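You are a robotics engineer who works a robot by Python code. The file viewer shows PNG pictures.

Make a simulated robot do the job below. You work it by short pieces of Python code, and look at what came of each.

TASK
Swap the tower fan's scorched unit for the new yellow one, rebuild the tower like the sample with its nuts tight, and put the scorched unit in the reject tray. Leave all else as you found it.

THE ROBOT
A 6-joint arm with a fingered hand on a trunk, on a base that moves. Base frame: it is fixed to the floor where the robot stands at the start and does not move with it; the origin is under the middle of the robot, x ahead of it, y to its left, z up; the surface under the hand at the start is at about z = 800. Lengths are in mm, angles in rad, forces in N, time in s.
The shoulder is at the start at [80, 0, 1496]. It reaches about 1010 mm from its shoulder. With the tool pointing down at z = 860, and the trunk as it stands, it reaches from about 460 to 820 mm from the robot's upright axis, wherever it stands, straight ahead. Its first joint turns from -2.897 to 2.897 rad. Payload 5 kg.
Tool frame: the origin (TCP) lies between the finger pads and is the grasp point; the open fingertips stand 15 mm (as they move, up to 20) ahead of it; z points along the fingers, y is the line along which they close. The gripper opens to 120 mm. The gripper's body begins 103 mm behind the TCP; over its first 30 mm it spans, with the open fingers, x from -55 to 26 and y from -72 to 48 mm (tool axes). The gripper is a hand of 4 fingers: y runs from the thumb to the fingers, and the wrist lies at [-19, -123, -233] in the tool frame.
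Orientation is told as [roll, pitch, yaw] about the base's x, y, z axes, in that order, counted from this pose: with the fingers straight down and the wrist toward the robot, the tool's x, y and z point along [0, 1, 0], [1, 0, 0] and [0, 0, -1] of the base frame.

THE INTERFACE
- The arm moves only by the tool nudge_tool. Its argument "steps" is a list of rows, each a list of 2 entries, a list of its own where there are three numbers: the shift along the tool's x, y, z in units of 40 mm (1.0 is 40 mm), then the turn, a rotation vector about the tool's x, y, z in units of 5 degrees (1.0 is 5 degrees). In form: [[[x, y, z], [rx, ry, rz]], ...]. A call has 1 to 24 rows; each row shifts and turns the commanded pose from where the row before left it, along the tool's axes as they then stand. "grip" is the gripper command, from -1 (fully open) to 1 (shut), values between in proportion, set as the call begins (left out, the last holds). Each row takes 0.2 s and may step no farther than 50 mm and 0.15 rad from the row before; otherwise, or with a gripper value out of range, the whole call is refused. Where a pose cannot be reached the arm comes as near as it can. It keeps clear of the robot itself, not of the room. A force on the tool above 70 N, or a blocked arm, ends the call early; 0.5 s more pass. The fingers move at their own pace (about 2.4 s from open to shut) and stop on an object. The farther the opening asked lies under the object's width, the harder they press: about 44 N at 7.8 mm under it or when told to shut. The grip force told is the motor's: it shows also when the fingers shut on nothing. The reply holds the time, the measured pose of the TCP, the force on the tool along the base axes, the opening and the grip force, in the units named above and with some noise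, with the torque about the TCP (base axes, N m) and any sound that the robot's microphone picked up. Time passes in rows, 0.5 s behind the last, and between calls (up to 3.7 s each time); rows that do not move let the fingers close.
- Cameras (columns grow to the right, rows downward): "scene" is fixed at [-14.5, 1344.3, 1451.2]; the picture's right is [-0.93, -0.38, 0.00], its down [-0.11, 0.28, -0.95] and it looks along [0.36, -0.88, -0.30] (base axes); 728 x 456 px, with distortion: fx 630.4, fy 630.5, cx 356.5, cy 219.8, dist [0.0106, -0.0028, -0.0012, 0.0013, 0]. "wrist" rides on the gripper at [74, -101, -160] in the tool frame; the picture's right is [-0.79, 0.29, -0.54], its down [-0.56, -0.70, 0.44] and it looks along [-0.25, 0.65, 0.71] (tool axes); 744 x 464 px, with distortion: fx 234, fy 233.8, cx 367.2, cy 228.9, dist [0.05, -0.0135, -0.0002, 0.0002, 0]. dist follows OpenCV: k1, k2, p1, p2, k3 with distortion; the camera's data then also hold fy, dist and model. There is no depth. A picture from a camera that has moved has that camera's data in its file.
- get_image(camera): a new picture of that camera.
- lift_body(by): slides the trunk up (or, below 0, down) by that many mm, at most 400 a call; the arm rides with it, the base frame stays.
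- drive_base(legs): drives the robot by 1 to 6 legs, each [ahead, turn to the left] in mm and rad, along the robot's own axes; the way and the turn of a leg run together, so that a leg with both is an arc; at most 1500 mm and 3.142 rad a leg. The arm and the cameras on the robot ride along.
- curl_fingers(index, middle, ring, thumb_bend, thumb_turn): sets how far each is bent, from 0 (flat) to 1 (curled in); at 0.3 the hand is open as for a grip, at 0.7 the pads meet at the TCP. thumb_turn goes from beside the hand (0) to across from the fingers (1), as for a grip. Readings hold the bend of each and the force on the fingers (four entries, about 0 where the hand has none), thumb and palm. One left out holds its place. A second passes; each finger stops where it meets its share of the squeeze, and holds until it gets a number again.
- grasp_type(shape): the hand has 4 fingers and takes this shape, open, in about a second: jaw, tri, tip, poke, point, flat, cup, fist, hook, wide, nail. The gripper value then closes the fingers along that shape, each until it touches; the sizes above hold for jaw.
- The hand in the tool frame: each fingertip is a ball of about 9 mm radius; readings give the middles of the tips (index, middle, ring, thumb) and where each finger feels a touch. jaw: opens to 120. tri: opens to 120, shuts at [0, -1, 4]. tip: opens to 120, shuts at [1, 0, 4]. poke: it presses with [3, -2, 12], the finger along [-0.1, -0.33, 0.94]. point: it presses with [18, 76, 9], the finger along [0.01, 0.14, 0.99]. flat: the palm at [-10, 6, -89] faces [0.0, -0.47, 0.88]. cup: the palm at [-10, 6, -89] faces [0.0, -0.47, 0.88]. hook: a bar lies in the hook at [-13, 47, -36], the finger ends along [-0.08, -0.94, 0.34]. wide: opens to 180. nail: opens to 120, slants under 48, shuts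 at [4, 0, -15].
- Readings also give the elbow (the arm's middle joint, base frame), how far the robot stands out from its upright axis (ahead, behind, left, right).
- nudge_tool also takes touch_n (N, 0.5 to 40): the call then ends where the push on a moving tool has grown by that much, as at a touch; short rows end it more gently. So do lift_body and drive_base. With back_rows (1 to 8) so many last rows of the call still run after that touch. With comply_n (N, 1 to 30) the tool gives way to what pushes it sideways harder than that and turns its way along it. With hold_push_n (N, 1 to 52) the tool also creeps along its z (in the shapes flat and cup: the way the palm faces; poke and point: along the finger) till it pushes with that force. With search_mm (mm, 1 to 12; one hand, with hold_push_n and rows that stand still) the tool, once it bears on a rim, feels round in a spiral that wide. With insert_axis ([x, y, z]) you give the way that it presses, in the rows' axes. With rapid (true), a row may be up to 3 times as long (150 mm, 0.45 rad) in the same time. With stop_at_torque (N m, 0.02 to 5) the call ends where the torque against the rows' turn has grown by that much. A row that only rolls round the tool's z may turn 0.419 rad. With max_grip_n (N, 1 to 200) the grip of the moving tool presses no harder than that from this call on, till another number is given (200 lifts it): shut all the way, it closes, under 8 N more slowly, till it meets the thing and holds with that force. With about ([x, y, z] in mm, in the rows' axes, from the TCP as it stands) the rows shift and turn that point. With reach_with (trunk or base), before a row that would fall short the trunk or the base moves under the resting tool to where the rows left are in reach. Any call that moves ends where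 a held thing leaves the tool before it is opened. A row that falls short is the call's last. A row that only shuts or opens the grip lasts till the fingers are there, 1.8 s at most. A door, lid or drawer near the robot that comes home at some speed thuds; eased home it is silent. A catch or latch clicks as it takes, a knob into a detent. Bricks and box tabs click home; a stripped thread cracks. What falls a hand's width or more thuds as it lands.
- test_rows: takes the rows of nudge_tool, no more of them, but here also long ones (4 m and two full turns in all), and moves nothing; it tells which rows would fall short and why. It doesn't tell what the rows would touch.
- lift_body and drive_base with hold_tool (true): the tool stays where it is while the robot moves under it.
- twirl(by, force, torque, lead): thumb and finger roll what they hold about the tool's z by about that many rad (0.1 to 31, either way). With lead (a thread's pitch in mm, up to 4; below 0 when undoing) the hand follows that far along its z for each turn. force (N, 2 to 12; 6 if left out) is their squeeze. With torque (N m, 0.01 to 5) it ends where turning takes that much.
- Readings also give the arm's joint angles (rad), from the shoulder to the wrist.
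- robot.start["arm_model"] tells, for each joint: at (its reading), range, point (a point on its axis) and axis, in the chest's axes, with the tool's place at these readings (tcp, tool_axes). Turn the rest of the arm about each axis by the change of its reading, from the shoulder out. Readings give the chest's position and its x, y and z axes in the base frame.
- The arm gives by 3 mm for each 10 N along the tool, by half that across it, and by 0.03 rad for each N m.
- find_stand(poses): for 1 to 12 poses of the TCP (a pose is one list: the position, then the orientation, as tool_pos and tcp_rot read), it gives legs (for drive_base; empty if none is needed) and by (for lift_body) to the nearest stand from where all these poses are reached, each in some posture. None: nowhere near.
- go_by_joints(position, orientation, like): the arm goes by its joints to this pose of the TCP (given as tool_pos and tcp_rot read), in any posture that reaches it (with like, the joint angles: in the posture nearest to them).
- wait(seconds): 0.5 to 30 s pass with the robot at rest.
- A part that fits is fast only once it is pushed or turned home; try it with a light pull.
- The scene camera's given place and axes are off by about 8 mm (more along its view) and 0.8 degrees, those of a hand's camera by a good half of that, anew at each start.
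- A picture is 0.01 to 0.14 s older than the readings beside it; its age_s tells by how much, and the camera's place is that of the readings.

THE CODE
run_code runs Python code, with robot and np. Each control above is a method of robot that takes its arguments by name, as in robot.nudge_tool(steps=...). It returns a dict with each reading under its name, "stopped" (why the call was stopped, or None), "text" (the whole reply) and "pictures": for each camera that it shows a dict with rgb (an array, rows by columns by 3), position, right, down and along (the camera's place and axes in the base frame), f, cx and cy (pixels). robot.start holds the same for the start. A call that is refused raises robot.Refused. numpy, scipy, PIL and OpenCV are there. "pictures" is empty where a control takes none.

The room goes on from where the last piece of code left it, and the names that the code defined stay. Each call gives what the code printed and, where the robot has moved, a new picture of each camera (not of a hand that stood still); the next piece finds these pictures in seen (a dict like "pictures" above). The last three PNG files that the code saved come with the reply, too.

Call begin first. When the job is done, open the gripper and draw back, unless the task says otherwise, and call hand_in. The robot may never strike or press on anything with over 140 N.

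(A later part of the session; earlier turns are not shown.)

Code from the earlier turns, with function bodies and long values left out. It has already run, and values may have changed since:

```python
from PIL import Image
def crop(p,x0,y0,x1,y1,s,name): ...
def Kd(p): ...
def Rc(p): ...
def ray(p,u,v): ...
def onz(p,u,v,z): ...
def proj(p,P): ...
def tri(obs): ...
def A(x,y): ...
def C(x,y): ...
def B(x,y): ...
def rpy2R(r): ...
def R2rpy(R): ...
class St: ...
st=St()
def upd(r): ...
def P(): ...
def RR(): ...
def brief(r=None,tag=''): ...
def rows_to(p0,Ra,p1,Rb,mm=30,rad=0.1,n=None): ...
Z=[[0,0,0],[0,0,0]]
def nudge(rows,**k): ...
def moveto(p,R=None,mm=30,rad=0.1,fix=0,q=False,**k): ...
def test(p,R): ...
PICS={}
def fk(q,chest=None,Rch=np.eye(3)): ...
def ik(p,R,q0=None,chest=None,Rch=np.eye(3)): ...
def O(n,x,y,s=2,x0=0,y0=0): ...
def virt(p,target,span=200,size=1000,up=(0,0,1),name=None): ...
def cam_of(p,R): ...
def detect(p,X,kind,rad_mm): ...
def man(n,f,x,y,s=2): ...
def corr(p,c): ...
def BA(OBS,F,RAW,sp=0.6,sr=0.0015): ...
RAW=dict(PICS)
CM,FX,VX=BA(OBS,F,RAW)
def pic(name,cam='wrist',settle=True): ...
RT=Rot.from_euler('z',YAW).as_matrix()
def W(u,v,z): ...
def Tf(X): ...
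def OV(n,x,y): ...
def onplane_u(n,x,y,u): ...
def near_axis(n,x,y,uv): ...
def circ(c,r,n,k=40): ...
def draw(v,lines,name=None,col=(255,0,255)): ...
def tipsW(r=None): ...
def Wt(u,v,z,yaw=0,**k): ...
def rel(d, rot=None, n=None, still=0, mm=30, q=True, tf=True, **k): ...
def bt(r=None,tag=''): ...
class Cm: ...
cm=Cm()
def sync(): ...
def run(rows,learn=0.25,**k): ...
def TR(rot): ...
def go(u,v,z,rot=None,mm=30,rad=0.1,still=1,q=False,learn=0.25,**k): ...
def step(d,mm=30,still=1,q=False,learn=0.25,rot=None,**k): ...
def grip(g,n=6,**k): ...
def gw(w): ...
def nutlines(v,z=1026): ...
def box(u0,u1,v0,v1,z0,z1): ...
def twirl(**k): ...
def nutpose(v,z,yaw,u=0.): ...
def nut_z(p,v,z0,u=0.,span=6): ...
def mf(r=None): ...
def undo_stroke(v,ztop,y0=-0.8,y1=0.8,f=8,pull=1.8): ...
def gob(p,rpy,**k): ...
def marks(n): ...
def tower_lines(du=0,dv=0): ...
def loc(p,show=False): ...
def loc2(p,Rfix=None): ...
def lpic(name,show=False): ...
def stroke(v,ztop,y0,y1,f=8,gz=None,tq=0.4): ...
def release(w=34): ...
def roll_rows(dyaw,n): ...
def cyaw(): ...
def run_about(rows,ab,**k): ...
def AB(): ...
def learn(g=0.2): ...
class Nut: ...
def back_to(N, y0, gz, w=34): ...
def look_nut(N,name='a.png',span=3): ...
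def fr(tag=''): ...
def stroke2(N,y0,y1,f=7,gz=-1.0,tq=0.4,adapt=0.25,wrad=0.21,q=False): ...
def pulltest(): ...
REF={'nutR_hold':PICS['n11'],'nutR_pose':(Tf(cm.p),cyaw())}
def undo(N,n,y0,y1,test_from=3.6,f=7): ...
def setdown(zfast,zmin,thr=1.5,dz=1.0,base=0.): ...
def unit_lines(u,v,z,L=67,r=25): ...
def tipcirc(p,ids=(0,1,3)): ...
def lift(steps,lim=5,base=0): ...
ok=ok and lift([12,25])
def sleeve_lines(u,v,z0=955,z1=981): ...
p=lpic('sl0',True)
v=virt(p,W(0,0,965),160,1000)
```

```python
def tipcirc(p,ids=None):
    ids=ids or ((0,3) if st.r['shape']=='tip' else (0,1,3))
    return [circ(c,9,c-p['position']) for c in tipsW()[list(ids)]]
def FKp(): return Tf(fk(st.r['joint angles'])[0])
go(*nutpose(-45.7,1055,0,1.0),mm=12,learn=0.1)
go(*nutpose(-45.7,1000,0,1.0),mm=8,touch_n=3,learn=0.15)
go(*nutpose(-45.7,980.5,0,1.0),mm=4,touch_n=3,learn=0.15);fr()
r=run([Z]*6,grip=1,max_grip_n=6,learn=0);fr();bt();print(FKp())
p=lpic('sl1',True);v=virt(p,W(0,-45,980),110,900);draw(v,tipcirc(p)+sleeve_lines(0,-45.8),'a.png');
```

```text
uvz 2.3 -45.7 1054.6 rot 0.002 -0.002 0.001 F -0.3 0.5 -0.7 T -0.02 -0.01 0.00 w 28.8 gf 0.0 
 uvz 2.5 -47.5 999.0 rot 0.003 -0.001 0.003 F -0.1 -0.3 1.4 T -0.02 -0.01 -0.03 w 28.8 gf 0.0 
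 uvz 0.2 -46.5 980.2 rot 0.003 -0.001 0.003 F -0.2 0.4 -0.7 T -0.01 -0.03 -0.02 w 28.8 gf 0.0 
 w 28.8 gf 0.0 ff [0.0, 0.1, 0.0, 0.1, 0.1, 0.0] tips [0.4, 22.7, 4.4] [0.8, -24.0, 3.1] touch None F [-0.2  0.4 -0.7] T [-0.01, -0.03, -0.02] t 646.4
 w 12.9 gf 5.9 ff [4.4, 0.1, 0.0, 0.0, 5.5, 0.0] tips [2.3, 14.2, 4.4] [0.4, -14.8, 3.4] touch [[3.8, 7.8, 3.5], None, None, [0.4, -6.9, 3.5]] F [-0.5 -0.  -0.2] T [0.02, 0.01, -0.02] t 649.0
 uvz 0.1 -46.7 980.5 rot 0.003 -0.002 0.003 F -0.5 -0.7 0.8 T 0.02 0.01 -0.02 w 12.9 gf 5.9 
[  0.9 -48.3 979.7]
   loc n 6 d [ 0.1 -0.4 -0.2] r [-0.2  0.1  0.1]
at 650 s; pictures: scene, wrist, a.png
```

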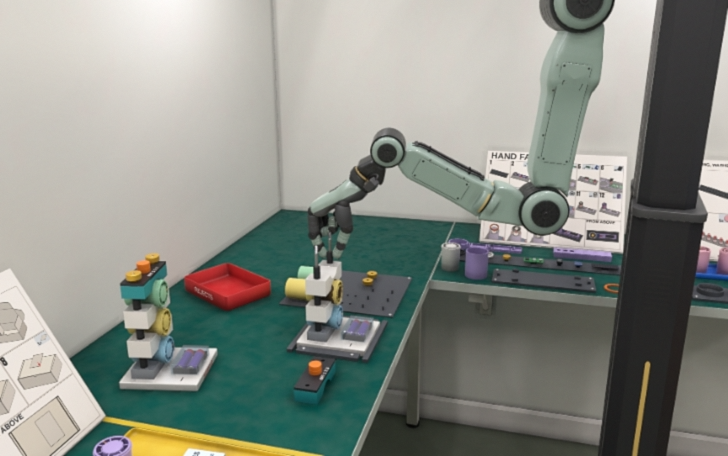

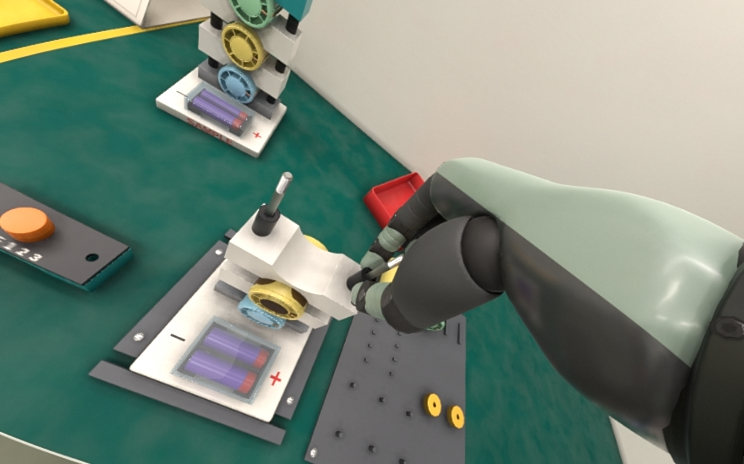

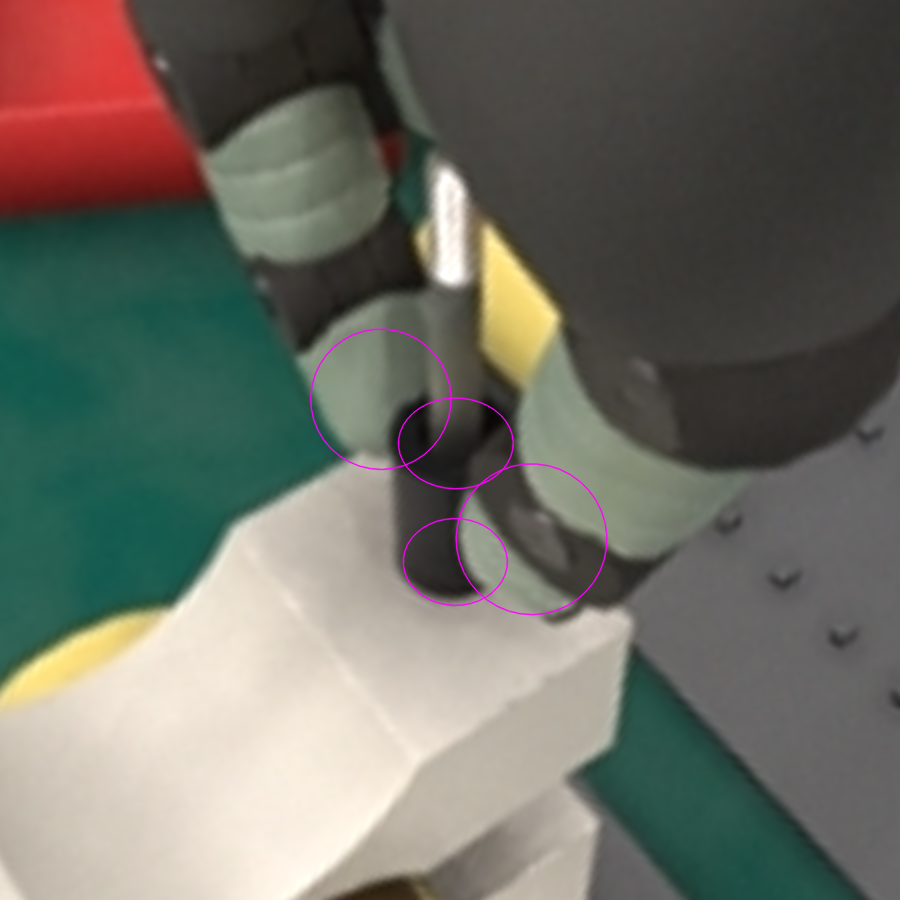

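```python
def est(): return 0.65*FKp()+0.35*Tf(P())
def precise(u,v,z=None,tol=0.5,n=6,q=False):
    for i in range(n):
        X=est();e=np.array([u-X[0],v-X[1],0 if z is None else z-X[2]])
        if np.linalg.norm(e[:2])<tol and abs(e[2])<1.5*tol: break
        step(e*0.85,q=True,learn=0,still=1)
    if not q: print('precise',i,est(),'cmd',Tf(cm.p))
    return est()
run([Z]*3,grip=gw(24),learn=0)
precise(1.6,-46.2,980.3)
r=run([Z]*6,grip=1,max_grip_n=6,learn=0);fr();print(est())
p=lpic('sl1',True);v=virt(p,W(0,-45,980),110,900);draw(v,tipcirc(p)+sleeve_lines(0,-45.8),'a.png');
REF['slR_grip']=(p,est())
ok=lift([4,8,12,14,14],lim=3);fr()
p=lpic('sl2',True);v=virt(p,W(0,-45,1020),110,900);draw(v,tipcirc(p),'b.png');
```

```text
precise 3 [  1.1 -46.2 980.8] cmd [  0.7 -44.4 980.9]
 w 11.5 gf 6.4 ff [5.0, 0.0, 0.1, 0.0, 5.2, 0.0] tips [2.0, 14.4, 5.3] [0.2, -15.0, 3.1] touch [[2.6, 7.6, 5.4], None, None, [-1.4, -6.9, 2.2]] F [ 0.1  0.  -0. ] T [0.03, 0.0, 0.03] t 655.3
[  1.2 -46.8 980.8]
   loc n 6 d [-1.5  0.9  1.3] r [0.  0.5 0.2]
z 984.9 [  0.9 -45.5 984.1] F [ 0.3 -0.4  0. ] T [-2. -6. -1.] w 11.5 
z 992.9 [  1.6 -44.1 992. ] F [-0.7 -1.  -0.6] T [-1.  3. -1.] w 11.6 
z 1004.9 [   1.5  -45.3 1004.7] F [ 0.1 -2.5 -0.3] T [-2. -2.  0.] w 11.8 
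z 1018.9 [   1.8  -45.9 1016.4] F [ 0.4 -0.9 -0.2] T [-2.  1.  0.] w 11.9 
z 1032.9 [   0.7  -45.3 1032.2] F [ 0.3 -0.   0. ] T [ 1. -0.  1.] w 11.9 
 w 11.9 gf 6.1 ff [5.1, 0.1, 0.1, 0.1, 5.0, 0.1] tips [2.0, 14.4, 5.3] [1.0, -15.6, 3.1] touch [[1.4, 7.1, 5.6], None, None, [0.2, -7.0, 3.1]] F [ 0.3 -0.   0. ] T [0.01, 0.0, 0.01] t 663.9
   loc n 6 d [-0.6  0.8  0.8] r [ 0.2  0.3 -0.1]
at 664 s; pictures: scene, wrist, a.png, b.png
```

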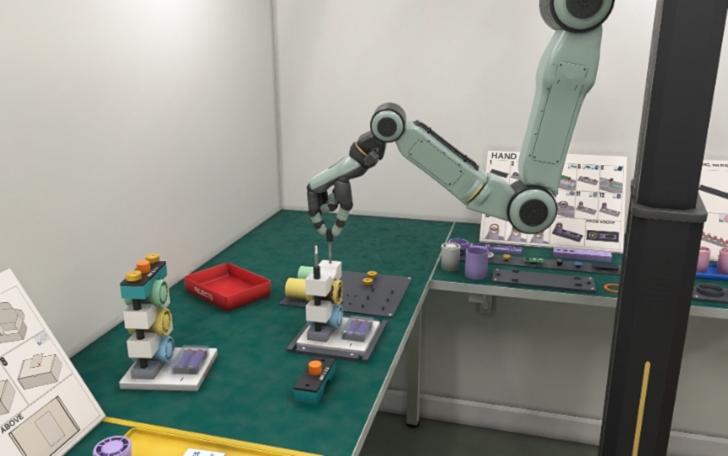

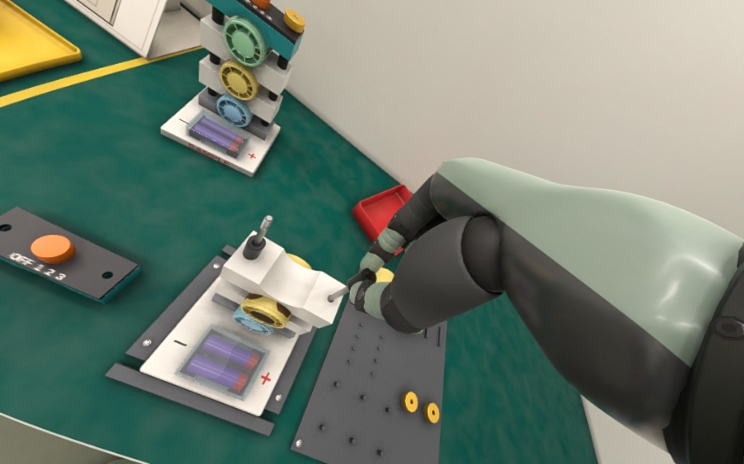

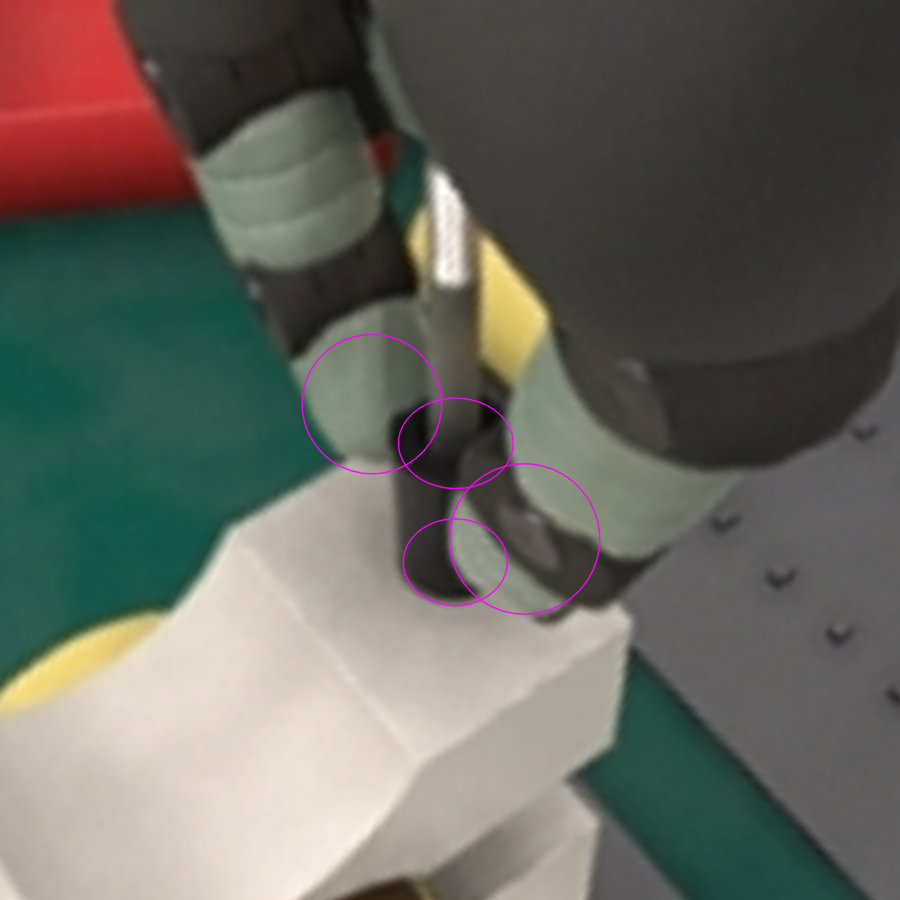

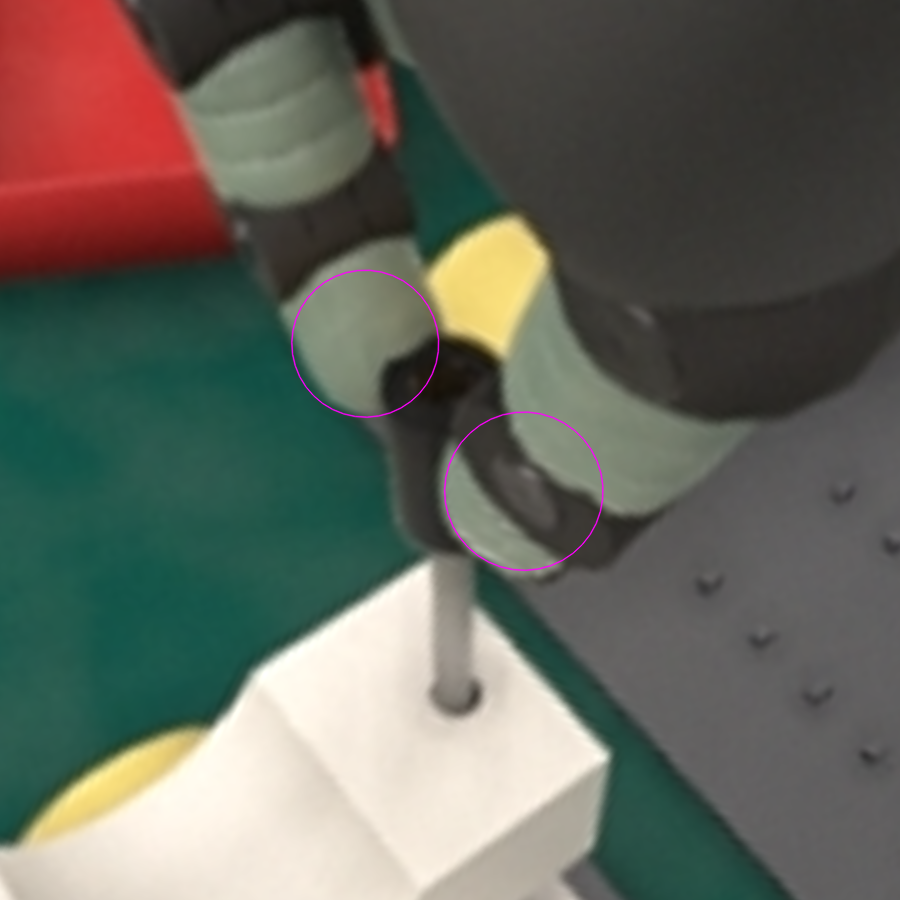

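```python
step([0.4,-1.2,0],learn=0)
ok=lift([10,10,14],lim=3);fr()
p=lpic('sl3',True);v=virt(p,W(0,-45,1045),110,900);draw(v,tipcirc(p),'a.png');
REF['slR_hold']=(p,est());print(est())
go(-44,-155,1066,(0,0,0),mm=25,learn=0.05,q=True)
go(-44,-155,860,(0,0,0),mm=25,learn=0.05)
go(-44,-155,843,(0,0,0),mm=5,learn=0.2)
# camera pose in the tool frame (mean of the given poses, with the fitted mount correction)
Ts=[]
for n,p_ in RAW.items():
    if 'tool' in p_ and n[0]!='v':
        R=rpy2R(p_['tool'][1]);c=corr(p_,CM);Ts.append(np.r_[R.T@(c['position']-np.array(p_['tool'][0])),(Rc(c)@R).ravel()])
Ts=np.mean(Ts,0);CP=Ts[:3];U_,_,V_=np.linalg.svd(Ts[3:].reshape(3,3));CR=U_@V_;print(CP)
def intool(p):
    q=dict(p);q['position']=CP;q['right'],q['down'],q['along']=CR;return q
def tview(p,c=(0,0,10),span=70,size=800): return virt(intool(p),c,span,size,up=(0,0,-1))
def tsleeve(x=0.8,y=-0.5,z0=-0.5,z1=25.5,x1=None): return [circ((x,y,z0),7,(0,0,1)),circ((x if x1 is None else x1,y,z1),7,(0,0,1))]
p=lpic('sl4',True)
ims=[draw(tview(PICS[n],size=600),tsleeve()) for n in('sl1','sl2','sl3','sl4')]
Image.fromarray(np.vstack([np.hstack(ims[:2]),np.hstack(ims[2:])])).save('b.png')
v=virt(p,W(-45,-155,825),80,800);draw(v,[circ(W(-45,-154.5,810.7),2.8,(0,0,1))],'c.png');
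```

```text
uvz 0.7 -45.3 1032.3 rot 0.003 -0.002 0.003 F -0.2 -0.6 -0.1 T 0.00 0.02 0.00 w 10.3 gf 5.9 
z 1042.9 [   0.8  -45.4 1042.1] F [-0.2 -0.1 -0.1] T [-1.  0. -2.] w 10.2 
z 1052.9 [   1.5  -45.1 1051.6] F [ 0.2 -0.4  0.1] T [3. 1. 1.] w 10.2 
z 1066.9 [   1.3  -44.7 1066.2] F [-0.4  0.1  0.3] T [ 1. -0.  0.] w 10.2 
 w 10.2 gf 5.7 ff [5.0, 0.0, 0.0, 0.0, 5.0, 0.0] tips [2.0, 14.4, 5.3] [-0.4, -14.9, 4.0] touch [[2.0, 6.8, 4.9], None, None, [-0.2, -6.7, 4.0]] F [-0.4  0.1  0.3] T [0.01, 0.0, 0.0] t 670.0
   loc n 6 d [-0.2 -0.9  0.2] r [-0.5  0.2  0.5]
[   1.9  -46.2 1066.3]
 uvz -44.9 -155.8 859.1 rot -0.003 0.000 -0.003 F 0.2 0.2 1.3 T -0.00 -0.03 0.02 w 11.2 gf 6.3 
 uvz -43.9 -156.8 842.2 rot -0.003 0.000 -0.003 F 0.7 -0.5 -0.7 T -0.02 0.03 0.03 w 11.2 gf 6.7 
[  74.9 -100.2 -158.6]
   loc n 5 d [ 0.6 -0.9 -0.2] r [ 0.  -0.1 -0.1]
at 676 s; pictures: scene, wrist, a.png, b.png, c.png
```

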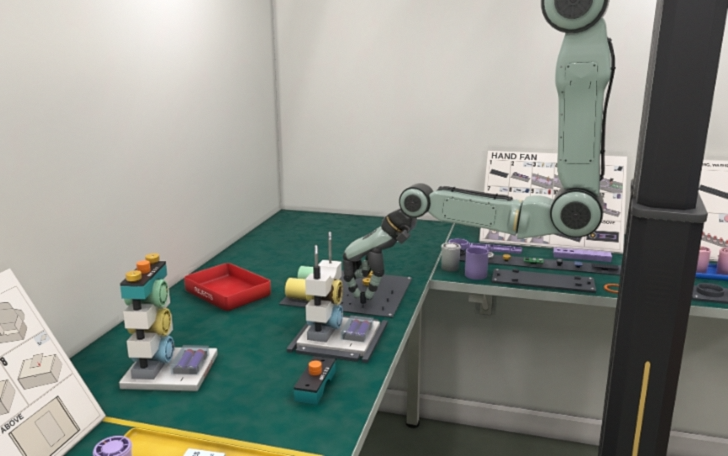

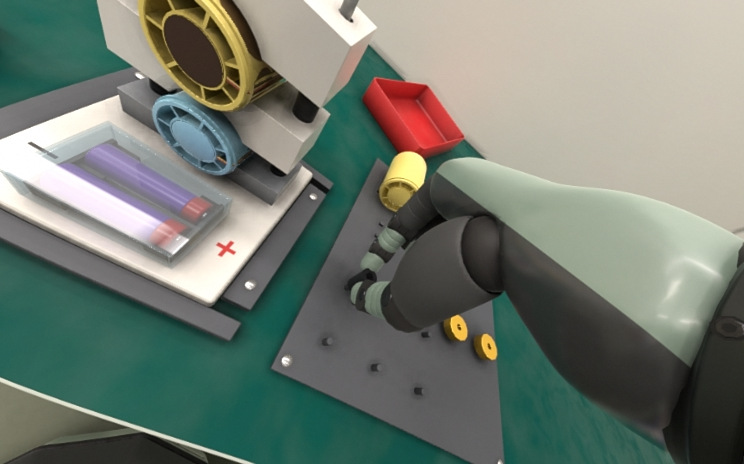

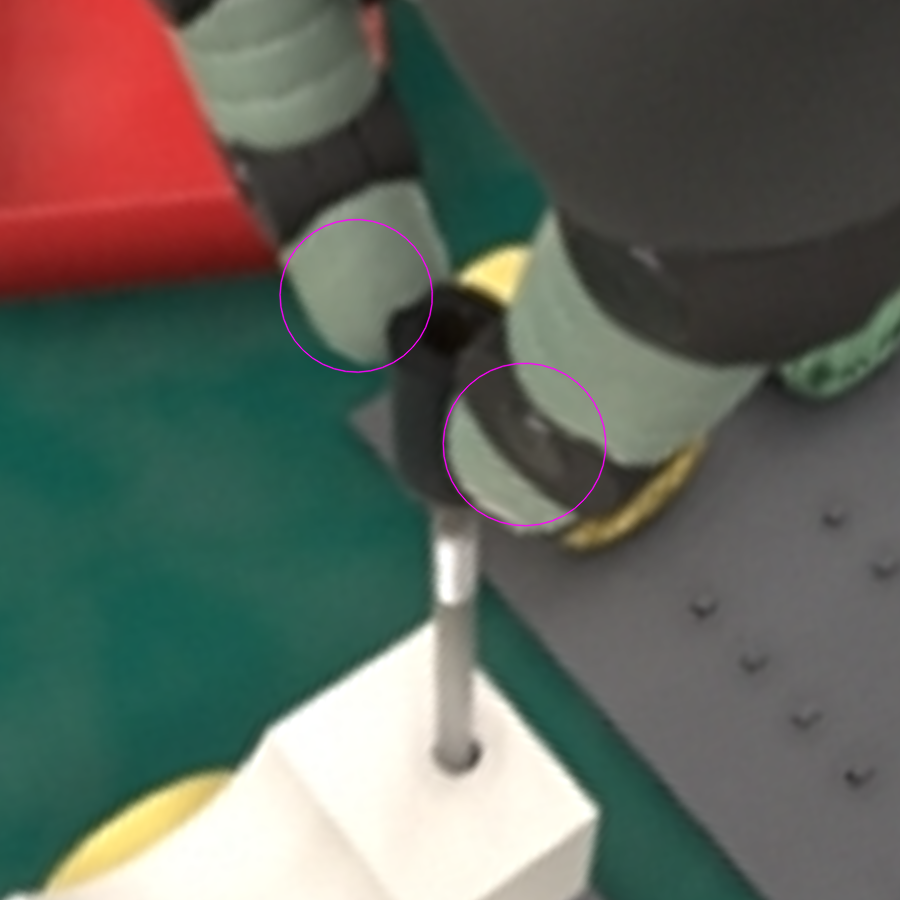

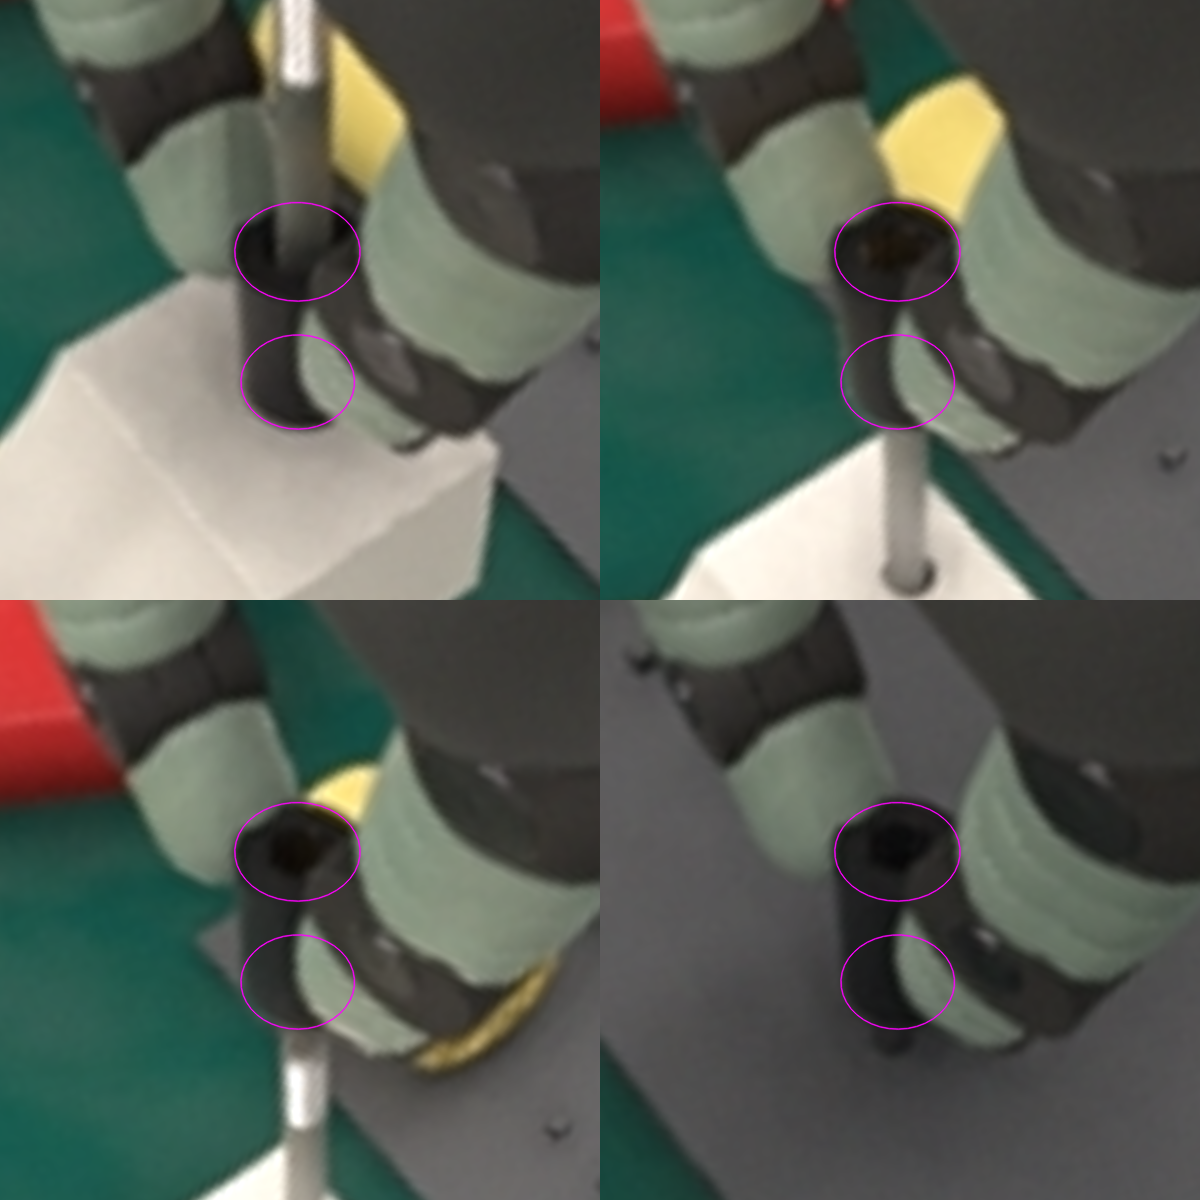

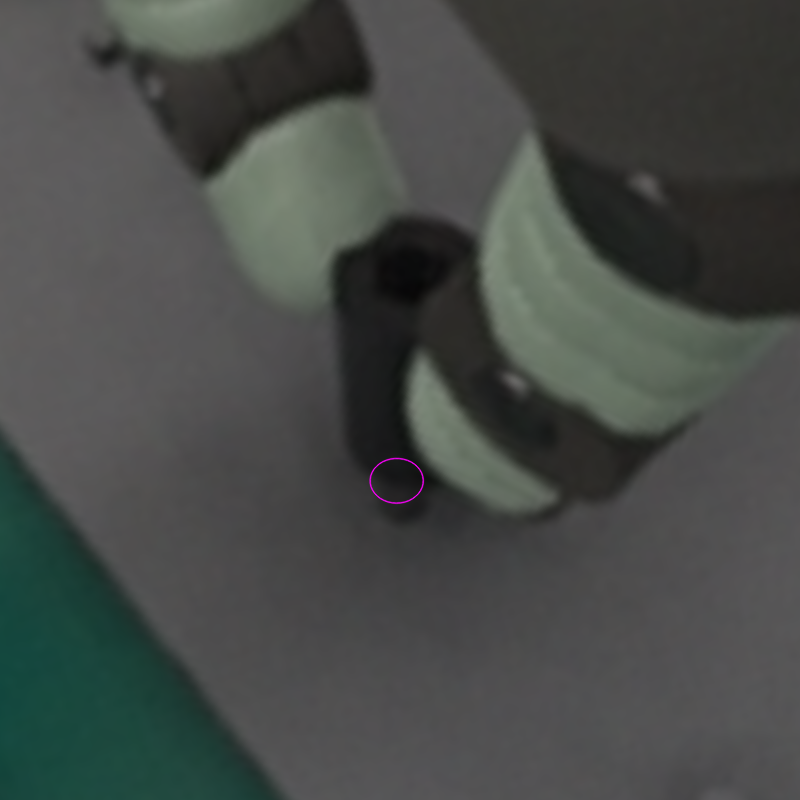

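```python
def vis_tool(p):
    R=Rc(p).T@CR; return p['position']-R@CP,R
def vis_pt(p,x):
    t,R=vis_tool(p);return Tf(t+R@np.array(x,float))
def servo(x,target,tol=0.4,n=5,name='sv'):
    for i in range(n):
        p=lpic(name);X=vis_pt(p,x);e=np.array(target)-X[:2]
        print('  servo',X,'err',e,'est',est())
        if np.linalg.norm(e)<tol: break
        step([e[0]*0.85,e[1]*0.85,0],q=True,learn=0)
    return p
def down(zmin,dz=1.0,thr=1.5,base=0.,lat=3.0,show=True):
    # lower in small steps until the force rises or zmin (commanded) is reached
    while Tf(cm.p)[2]>zmin+1e-6:
        r=step([0,0,-min(dz,Tf(cm.p)[2]-zmin)],still=2,learn=0,q=True,mm=3);f=mf()
        if show: print('   cmd z %.1f'%Tf(cm.p)[2],'est',est(),'F',f,'T',np.round(100*RT.T@np.array(r['wrist_torque'])),'w',r['width'])
        if f[2]-base>thr or np.linalg.norm(f[:2])>lat or r['stopped']: print('   contact',r['stopped'] or '');return False
    return True
SB=(0.8,-0.5,25.5)
step([0,0,-3],learn=0,q=True)
p=servo(SB,(-45,-154.5))
down(827,dz=1.5,thr=1.3)
p=lpic('sl5',True);print(vis_pt(p,SB));draw(tview(p),tsleeve(),'a.png');
```

```text
servo [ -43.6 -155.4  813.5] err [-1.4  0.9] est [ -43.8 -156.2  838.9]
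  servo [ -44.8 -154.7  813.4] err [-0.2  0.2] est [ -44.  -155.5  839.2]
   cmd z 838.3 est [ -44.3 -155.4  837.3] F [ 0.2 -0.5 -0. ] T [ 0.  3. -4.] w 11.5
   cmd z 836.8 est [ -43.9 -155.3  836. ] F [ 0.2 -0.2 -0.2] T [ 6. -2.  1.] w 11.0
   cmd z 835.3 est [ -45.  -155.7  835.2] F [ 0.5 -0.1  0.2] T [-1. -5.  3.] w 11.3
   cmd z 833.8 est [ -44.8 -155.2  833.5] F [ 1.1 -0.3  0.2] T [-0. -1. -2.] w 11.3
   cmd z 832.3 est [ -44.4 -155.7  831.2] F [ 0.2 -0.1  0.5] T [-1.  0.  3.] w 11.3
   cmd z 830.8 est [ -44.5 -155.3  829.5] F [ 0.4 -0.1  0.2] T [ 2. -0.  4.] w 11.3
   cmd z 829.3 est [ -45.1 -155.   828.6] F [ 0.8 -0.9  1.6] T [-4. -3.  1.] w 11.5
   contact 
   loc n 5 d [ 0.4 -0.5  0.3] r [-0.1  0.   0.5]
[ -45.5 -154.4  803.2]
at 683 s; pictures: scene, wrist, a.png
```

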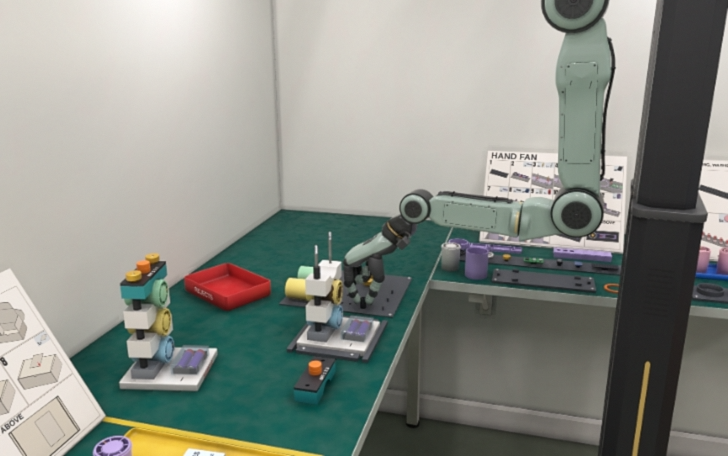

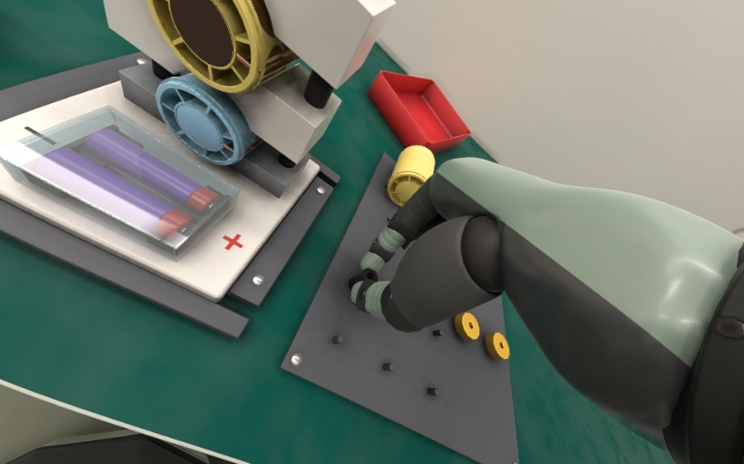

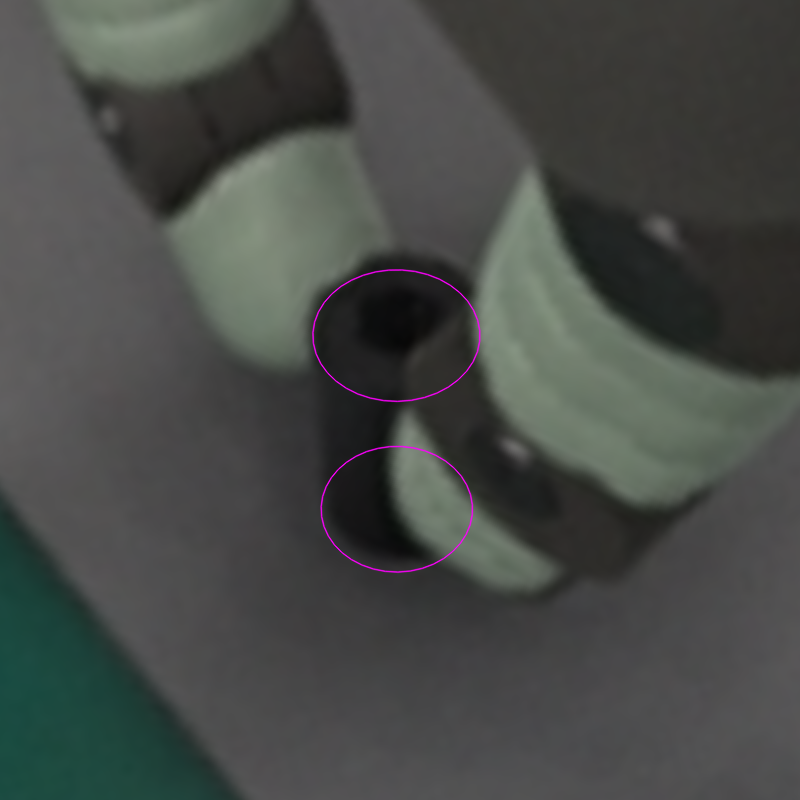

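```python
run([Z]*4,grip=gw(28),learn=0);fr()
step([0,0,30],mm=8,learn=0.1,q=True)
p=lpic('sl6');v=virt(p,W(-45,-155,825),90,700);draw(v,sleeve_lines(-45,-154.5,803.7,829.7),'a.png')
go(-44,-155,1065,learn=0.05,q=True)
go(1.6,46,1065,(0,0,0),learn=0.05,q=True)
go(1.6,46,1045,(0,0,0),mm=6,learn=0.2)
go(1.6,46,1000,(0,0,0),mm=8,touch_n=3,learn=0.15)
go(1.6,46,981,(0,0,0),mm=4,touch_n=3,learn=0.15);fr()
p=servo((0.6,-0.5,0),(0,46.3),tol=0.5)
r=run([Z]*6,grip=1,max_grip_n=6,learn=0);fr();print(est())
p=lpic('sl1',True);draw(tview(p),tsleeve(),'b.png');print(vis_pt(p,SB))
```

```text
w 28.0 gf 0.0 ff [0.0, 0.0, 0.0, 0.0, 0.1, 0.1] tips [1.7, 24.0, 5.0] [0.4, -23.5, 3.0] touch None F [ 0.4 -0.3  0.6] T [-0.03, 0.02, 0.03] t 685.2
 uvz 3.1 45.3 1044.5 rot -0.003 0.002 -0.005 F -1.0 -0.2 -0.6 T -0.01 -0.01 0.00 w 28.0 gf 0.1 
 uvz 1.4 45.7 998.2 rot -0.003 0.000 -0.005 F -0.8 -0.5 -0.2 T 0.00 0.02 -0.01 w 28.0 gf 0.1 
 uvz 1.5 44.6 978.5 rot 0.002 0.005 -0.000 F 0.4 0.4 -0.3 T 0.02 -0.03 0.00 w 28.0 gf 0.0 
 w 28.0 gf 0.0 ff [0.0, 0.1, 0.0, 0.0, 0.1, 0.1] tips [1.7, 24.0, 5.0] [0.4, -23.5, 3.0] touch None F [ 0.4  0.4 -0.3] T [0.02, -0.03, 0.0] t 695.8
  servo [  0.9  44.7 979.7] err [-0.9  1.6] est [  1.9  44.7 980.7]
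  servo [  0.6  46.6 979.3] err [-0.6 -0.3] est [  0.9  46.4 980.2]
  servo [ -0.2  46.  979.2] err [0.2 0.3] est [  0.2  45.9 980.6]
 w 8.9 gf 6.3 ff [6.3, 0.0, 0.1, 0.0, 4.2, 0.0] tips [1.8, 12.7, 6.2] [0.1, -16.2, 2.2] touch [[-0.6, 7.4, 5.6], None, None, [0.1, -8.5, 2.4]] F [1.1 0.  0. ] T [0.06, -0.05, 0.02] t 700.7
[  0.9  46.1 980.8]
   loc n 5 d [ 0.1 -1.5 -0.3] r [-0.1 -0.2 -0.3]
[  0.2  46.5 954. ]
at 701 s; pictures: scene, wrist, a.png, b.png
```

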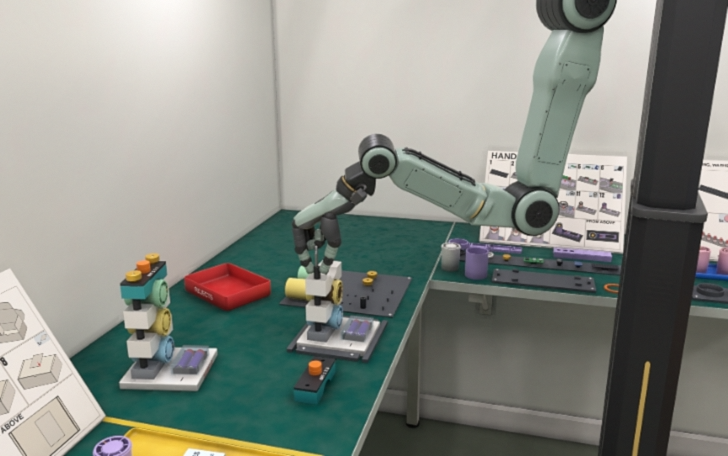

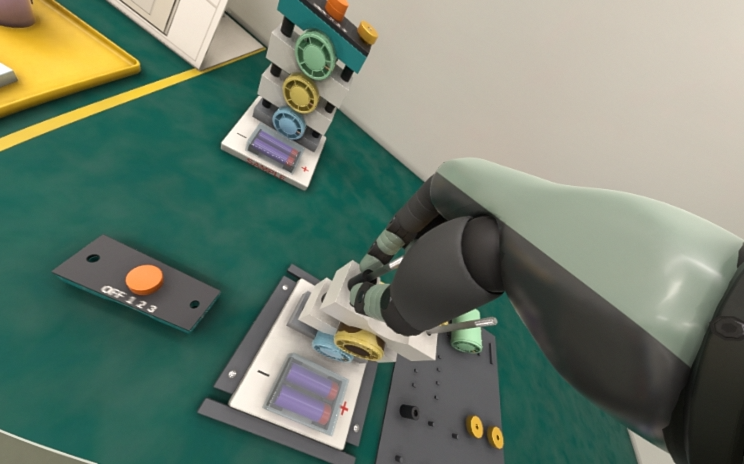

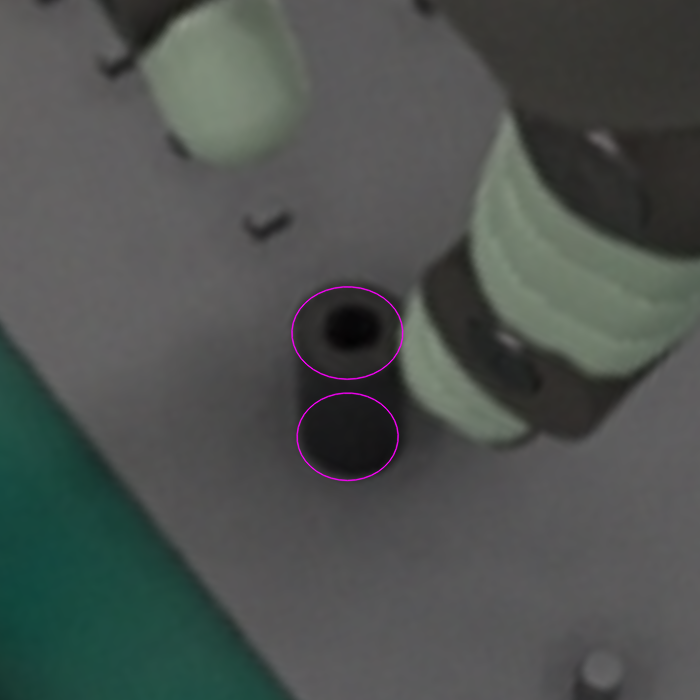

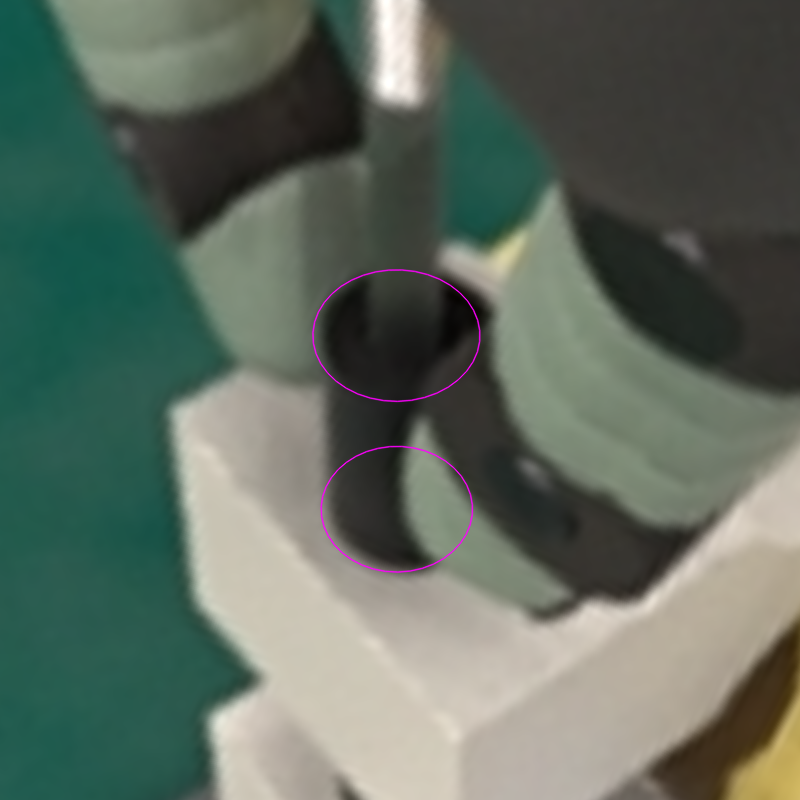

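```python
step([0.6,0,0],learn=0,q=True)
ok=lift([4,8,12,14,14,10,10,14],lim=3);fr()
p=lpic('sl3',True);REF['slL_hold']=(p,est());print(est(),vis_pt(p,SB))
if ok:
    go(-44,-205,1066,(0,0,0),mm=25,learn=0.05,q=True)
    go(-44,-205,860,(0,0,0),mm=25,learn=0.05)
    go(-44,-205,841,(0,0,0),mm=5,learn=0.2)
    p=lpic('sl4',True)
ims=[draw(tview(PICS[n],size=600),tsleeve()) for n in('sl3','sl4')]
Image.fromarray(np.hstack(ims)).save('b.png')
```

```text
z 984.6 [  0.6  47.5 983.7] F [ 2.   0.2 -0.8] T [-3. -5. -2.] w 8.9 
z 992.6 [  1.5  46.7 993.1] F [ 1.4 -0.4 -0.4] T [-1. -2.  0.] w 8.9 
z 1004.6 [   0.3   45.7 1004.3] F [ 1.3  0.3 -0.1] T [ 1. -4. -3.] w 8.6 
z 1018.6 [   1.5   46.8 1018. ] F [ 1.7  0.1 -0.5] T [ 3. -3. -1.] w 10.8 
z 1032.6 [   1.2   48.  1033.1] F [ 0.5 -0.2 -0.2] T [ 3.  1. -3.] w 8.4 
z 1042.6 [   0.8   48.3 1042.5] F [ 1.5 -0.3 -0.3] T [-1. -1.  0.] w 8.3 
z 1052.6 [   1.2   46.8 1052.4] F [-0.2 -0.2 -0.3] T [-1.  0. -1.] w 8.4 
z 1066.6 [   1.4   46.4 1067.4] F [ 0.  -0.1 -0.2] T [-3.  0.  1.] w 8.4 
 w 8.4 gf 3.4 ff [2.7, 0.0, 0.1, 0.0, 2.8, 0.0] tips [1.3, 11.7, 6.2] [0.3, -16.7, 4.3] touch [[0.9, 5.3, 6.4], None, None, [1.9, -9.4, 3.8]] F [ 0.  -0.1 -0.2] T [-0.03, 0.0, 0.01] t 714.7
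   loc n 5 d [ 0.5 -0.2  0.3] r [-0.2 -0.2  0.4]
[   1.4   45.8 1068.2] [   0.2   46.2 1041.3]
  cmd mismatch [-1.9  1.  -3.4]
 uvz -45.9 -204.0 856.6 rot 0.003 0.003 0.000 F -1.0 -0.1 -0.4 T 0.01 0.01 -0.03 w 9.0 gf 2.6 
 uvz -45.9 -203.9 839.9 rot 0.002 0.003 -0.000 F 0.4 0.6 -0.4 T -0.00 -0.03 -0.01 w 10.1 gf 2.9 
   loc n 5 d [-0.8  0.1  0.2] r [ 0.7 -0.1 -0.5]
at 723 s; pictures: scene, wrist, b.png
```

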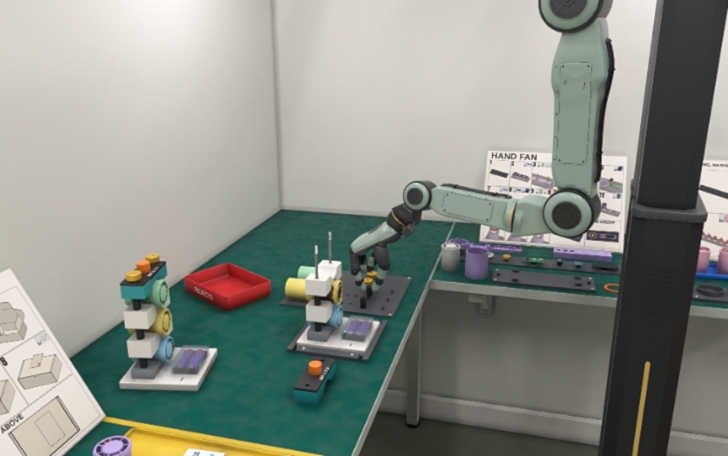

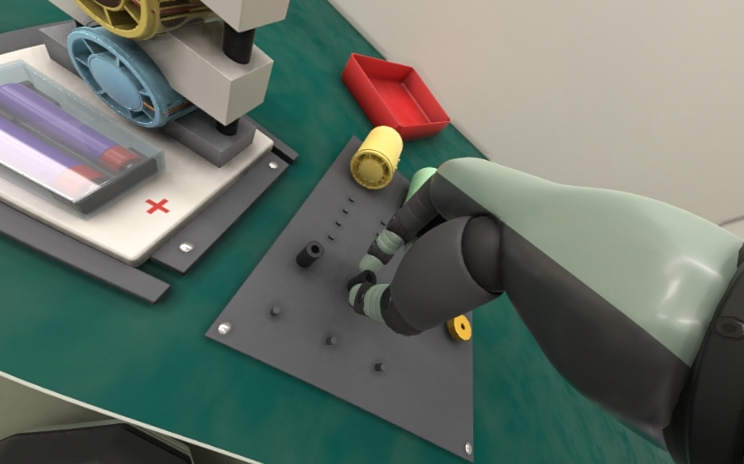

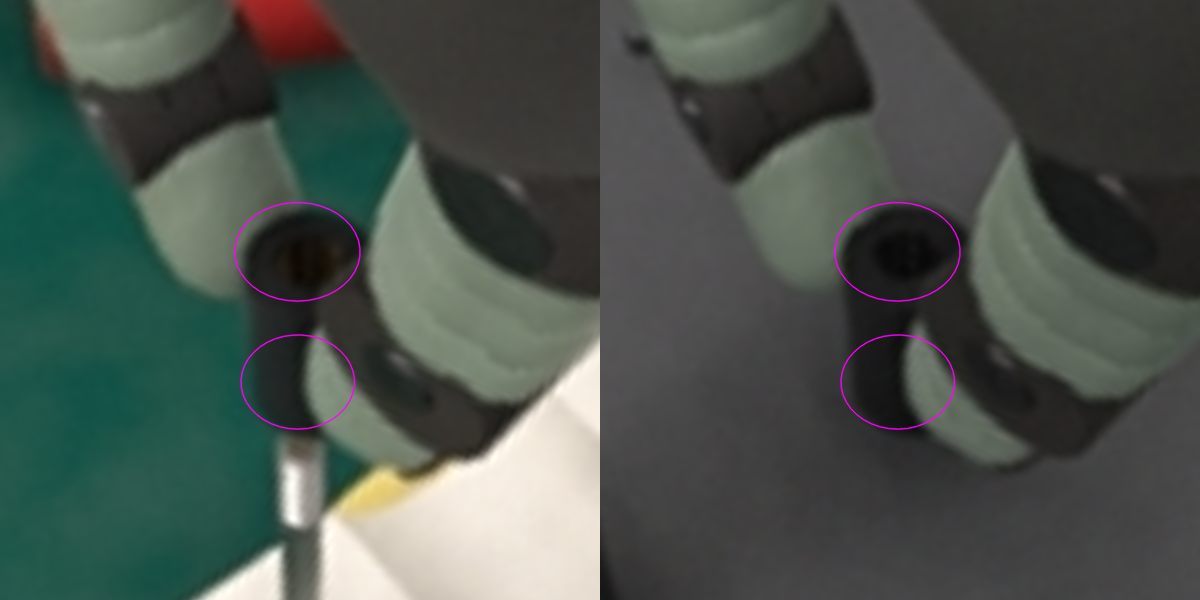

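```python
SB=(0.3,-1.5,25.7)
p=servo(SB,(-45,-204.7))
okd=down(827,dz=1.5,thr=1.2)
p=lpic('sl5',True);X=vis_pt(p,SB);print(X);draw(tview(p),tsleeve(0.3,-1.5),'a.png')
if X[2]<806:
    run([Z]*4,grip=gw(28),learn=0);fr()
    step([0,0,30],mm=8,learn=0.1,q=True)
    p=lpic('sl6');v=virt(p,W(-45,-180,825),120,800);draw(v,sleeve_lines(-45,-154.5,803.7,829.7)+sleeve_lines(-45,-204.7,803.7,829.7),'b.png')
```

```text
servo [ -46.6 -204.7  813.7] err [ 1.6 -0. ] est [ -45.2 -204.   839.4]
  servo [ -45.5 -204.4  813.7] err [ 0.5 -0.3] est [ -43.9 -203.7  839.9]
  servo [ -44.9 -204.8  813.3] err [-0.1  0.1] est [ -43.3 -204.2  838.8]
   cmd z 839.3 est [ -43.7 -203.9  838.4] F [ 0.1 -0.3  0.7] T [-2.  1.  3.] w 10.1
   cmd z 837.8 est [ -42.1 -204.   837.9] F [-0.7 -0.3  2. ] T [2. 1. 3.] w 8.4
   contact 
   loc n 5 d [-0.4 -0.5  0.2] r [ 0.2 -0.  -0.1]
[ -44.1 -204.6  812.4]
at 728 s; pictures: scene, wrist, a.png
```

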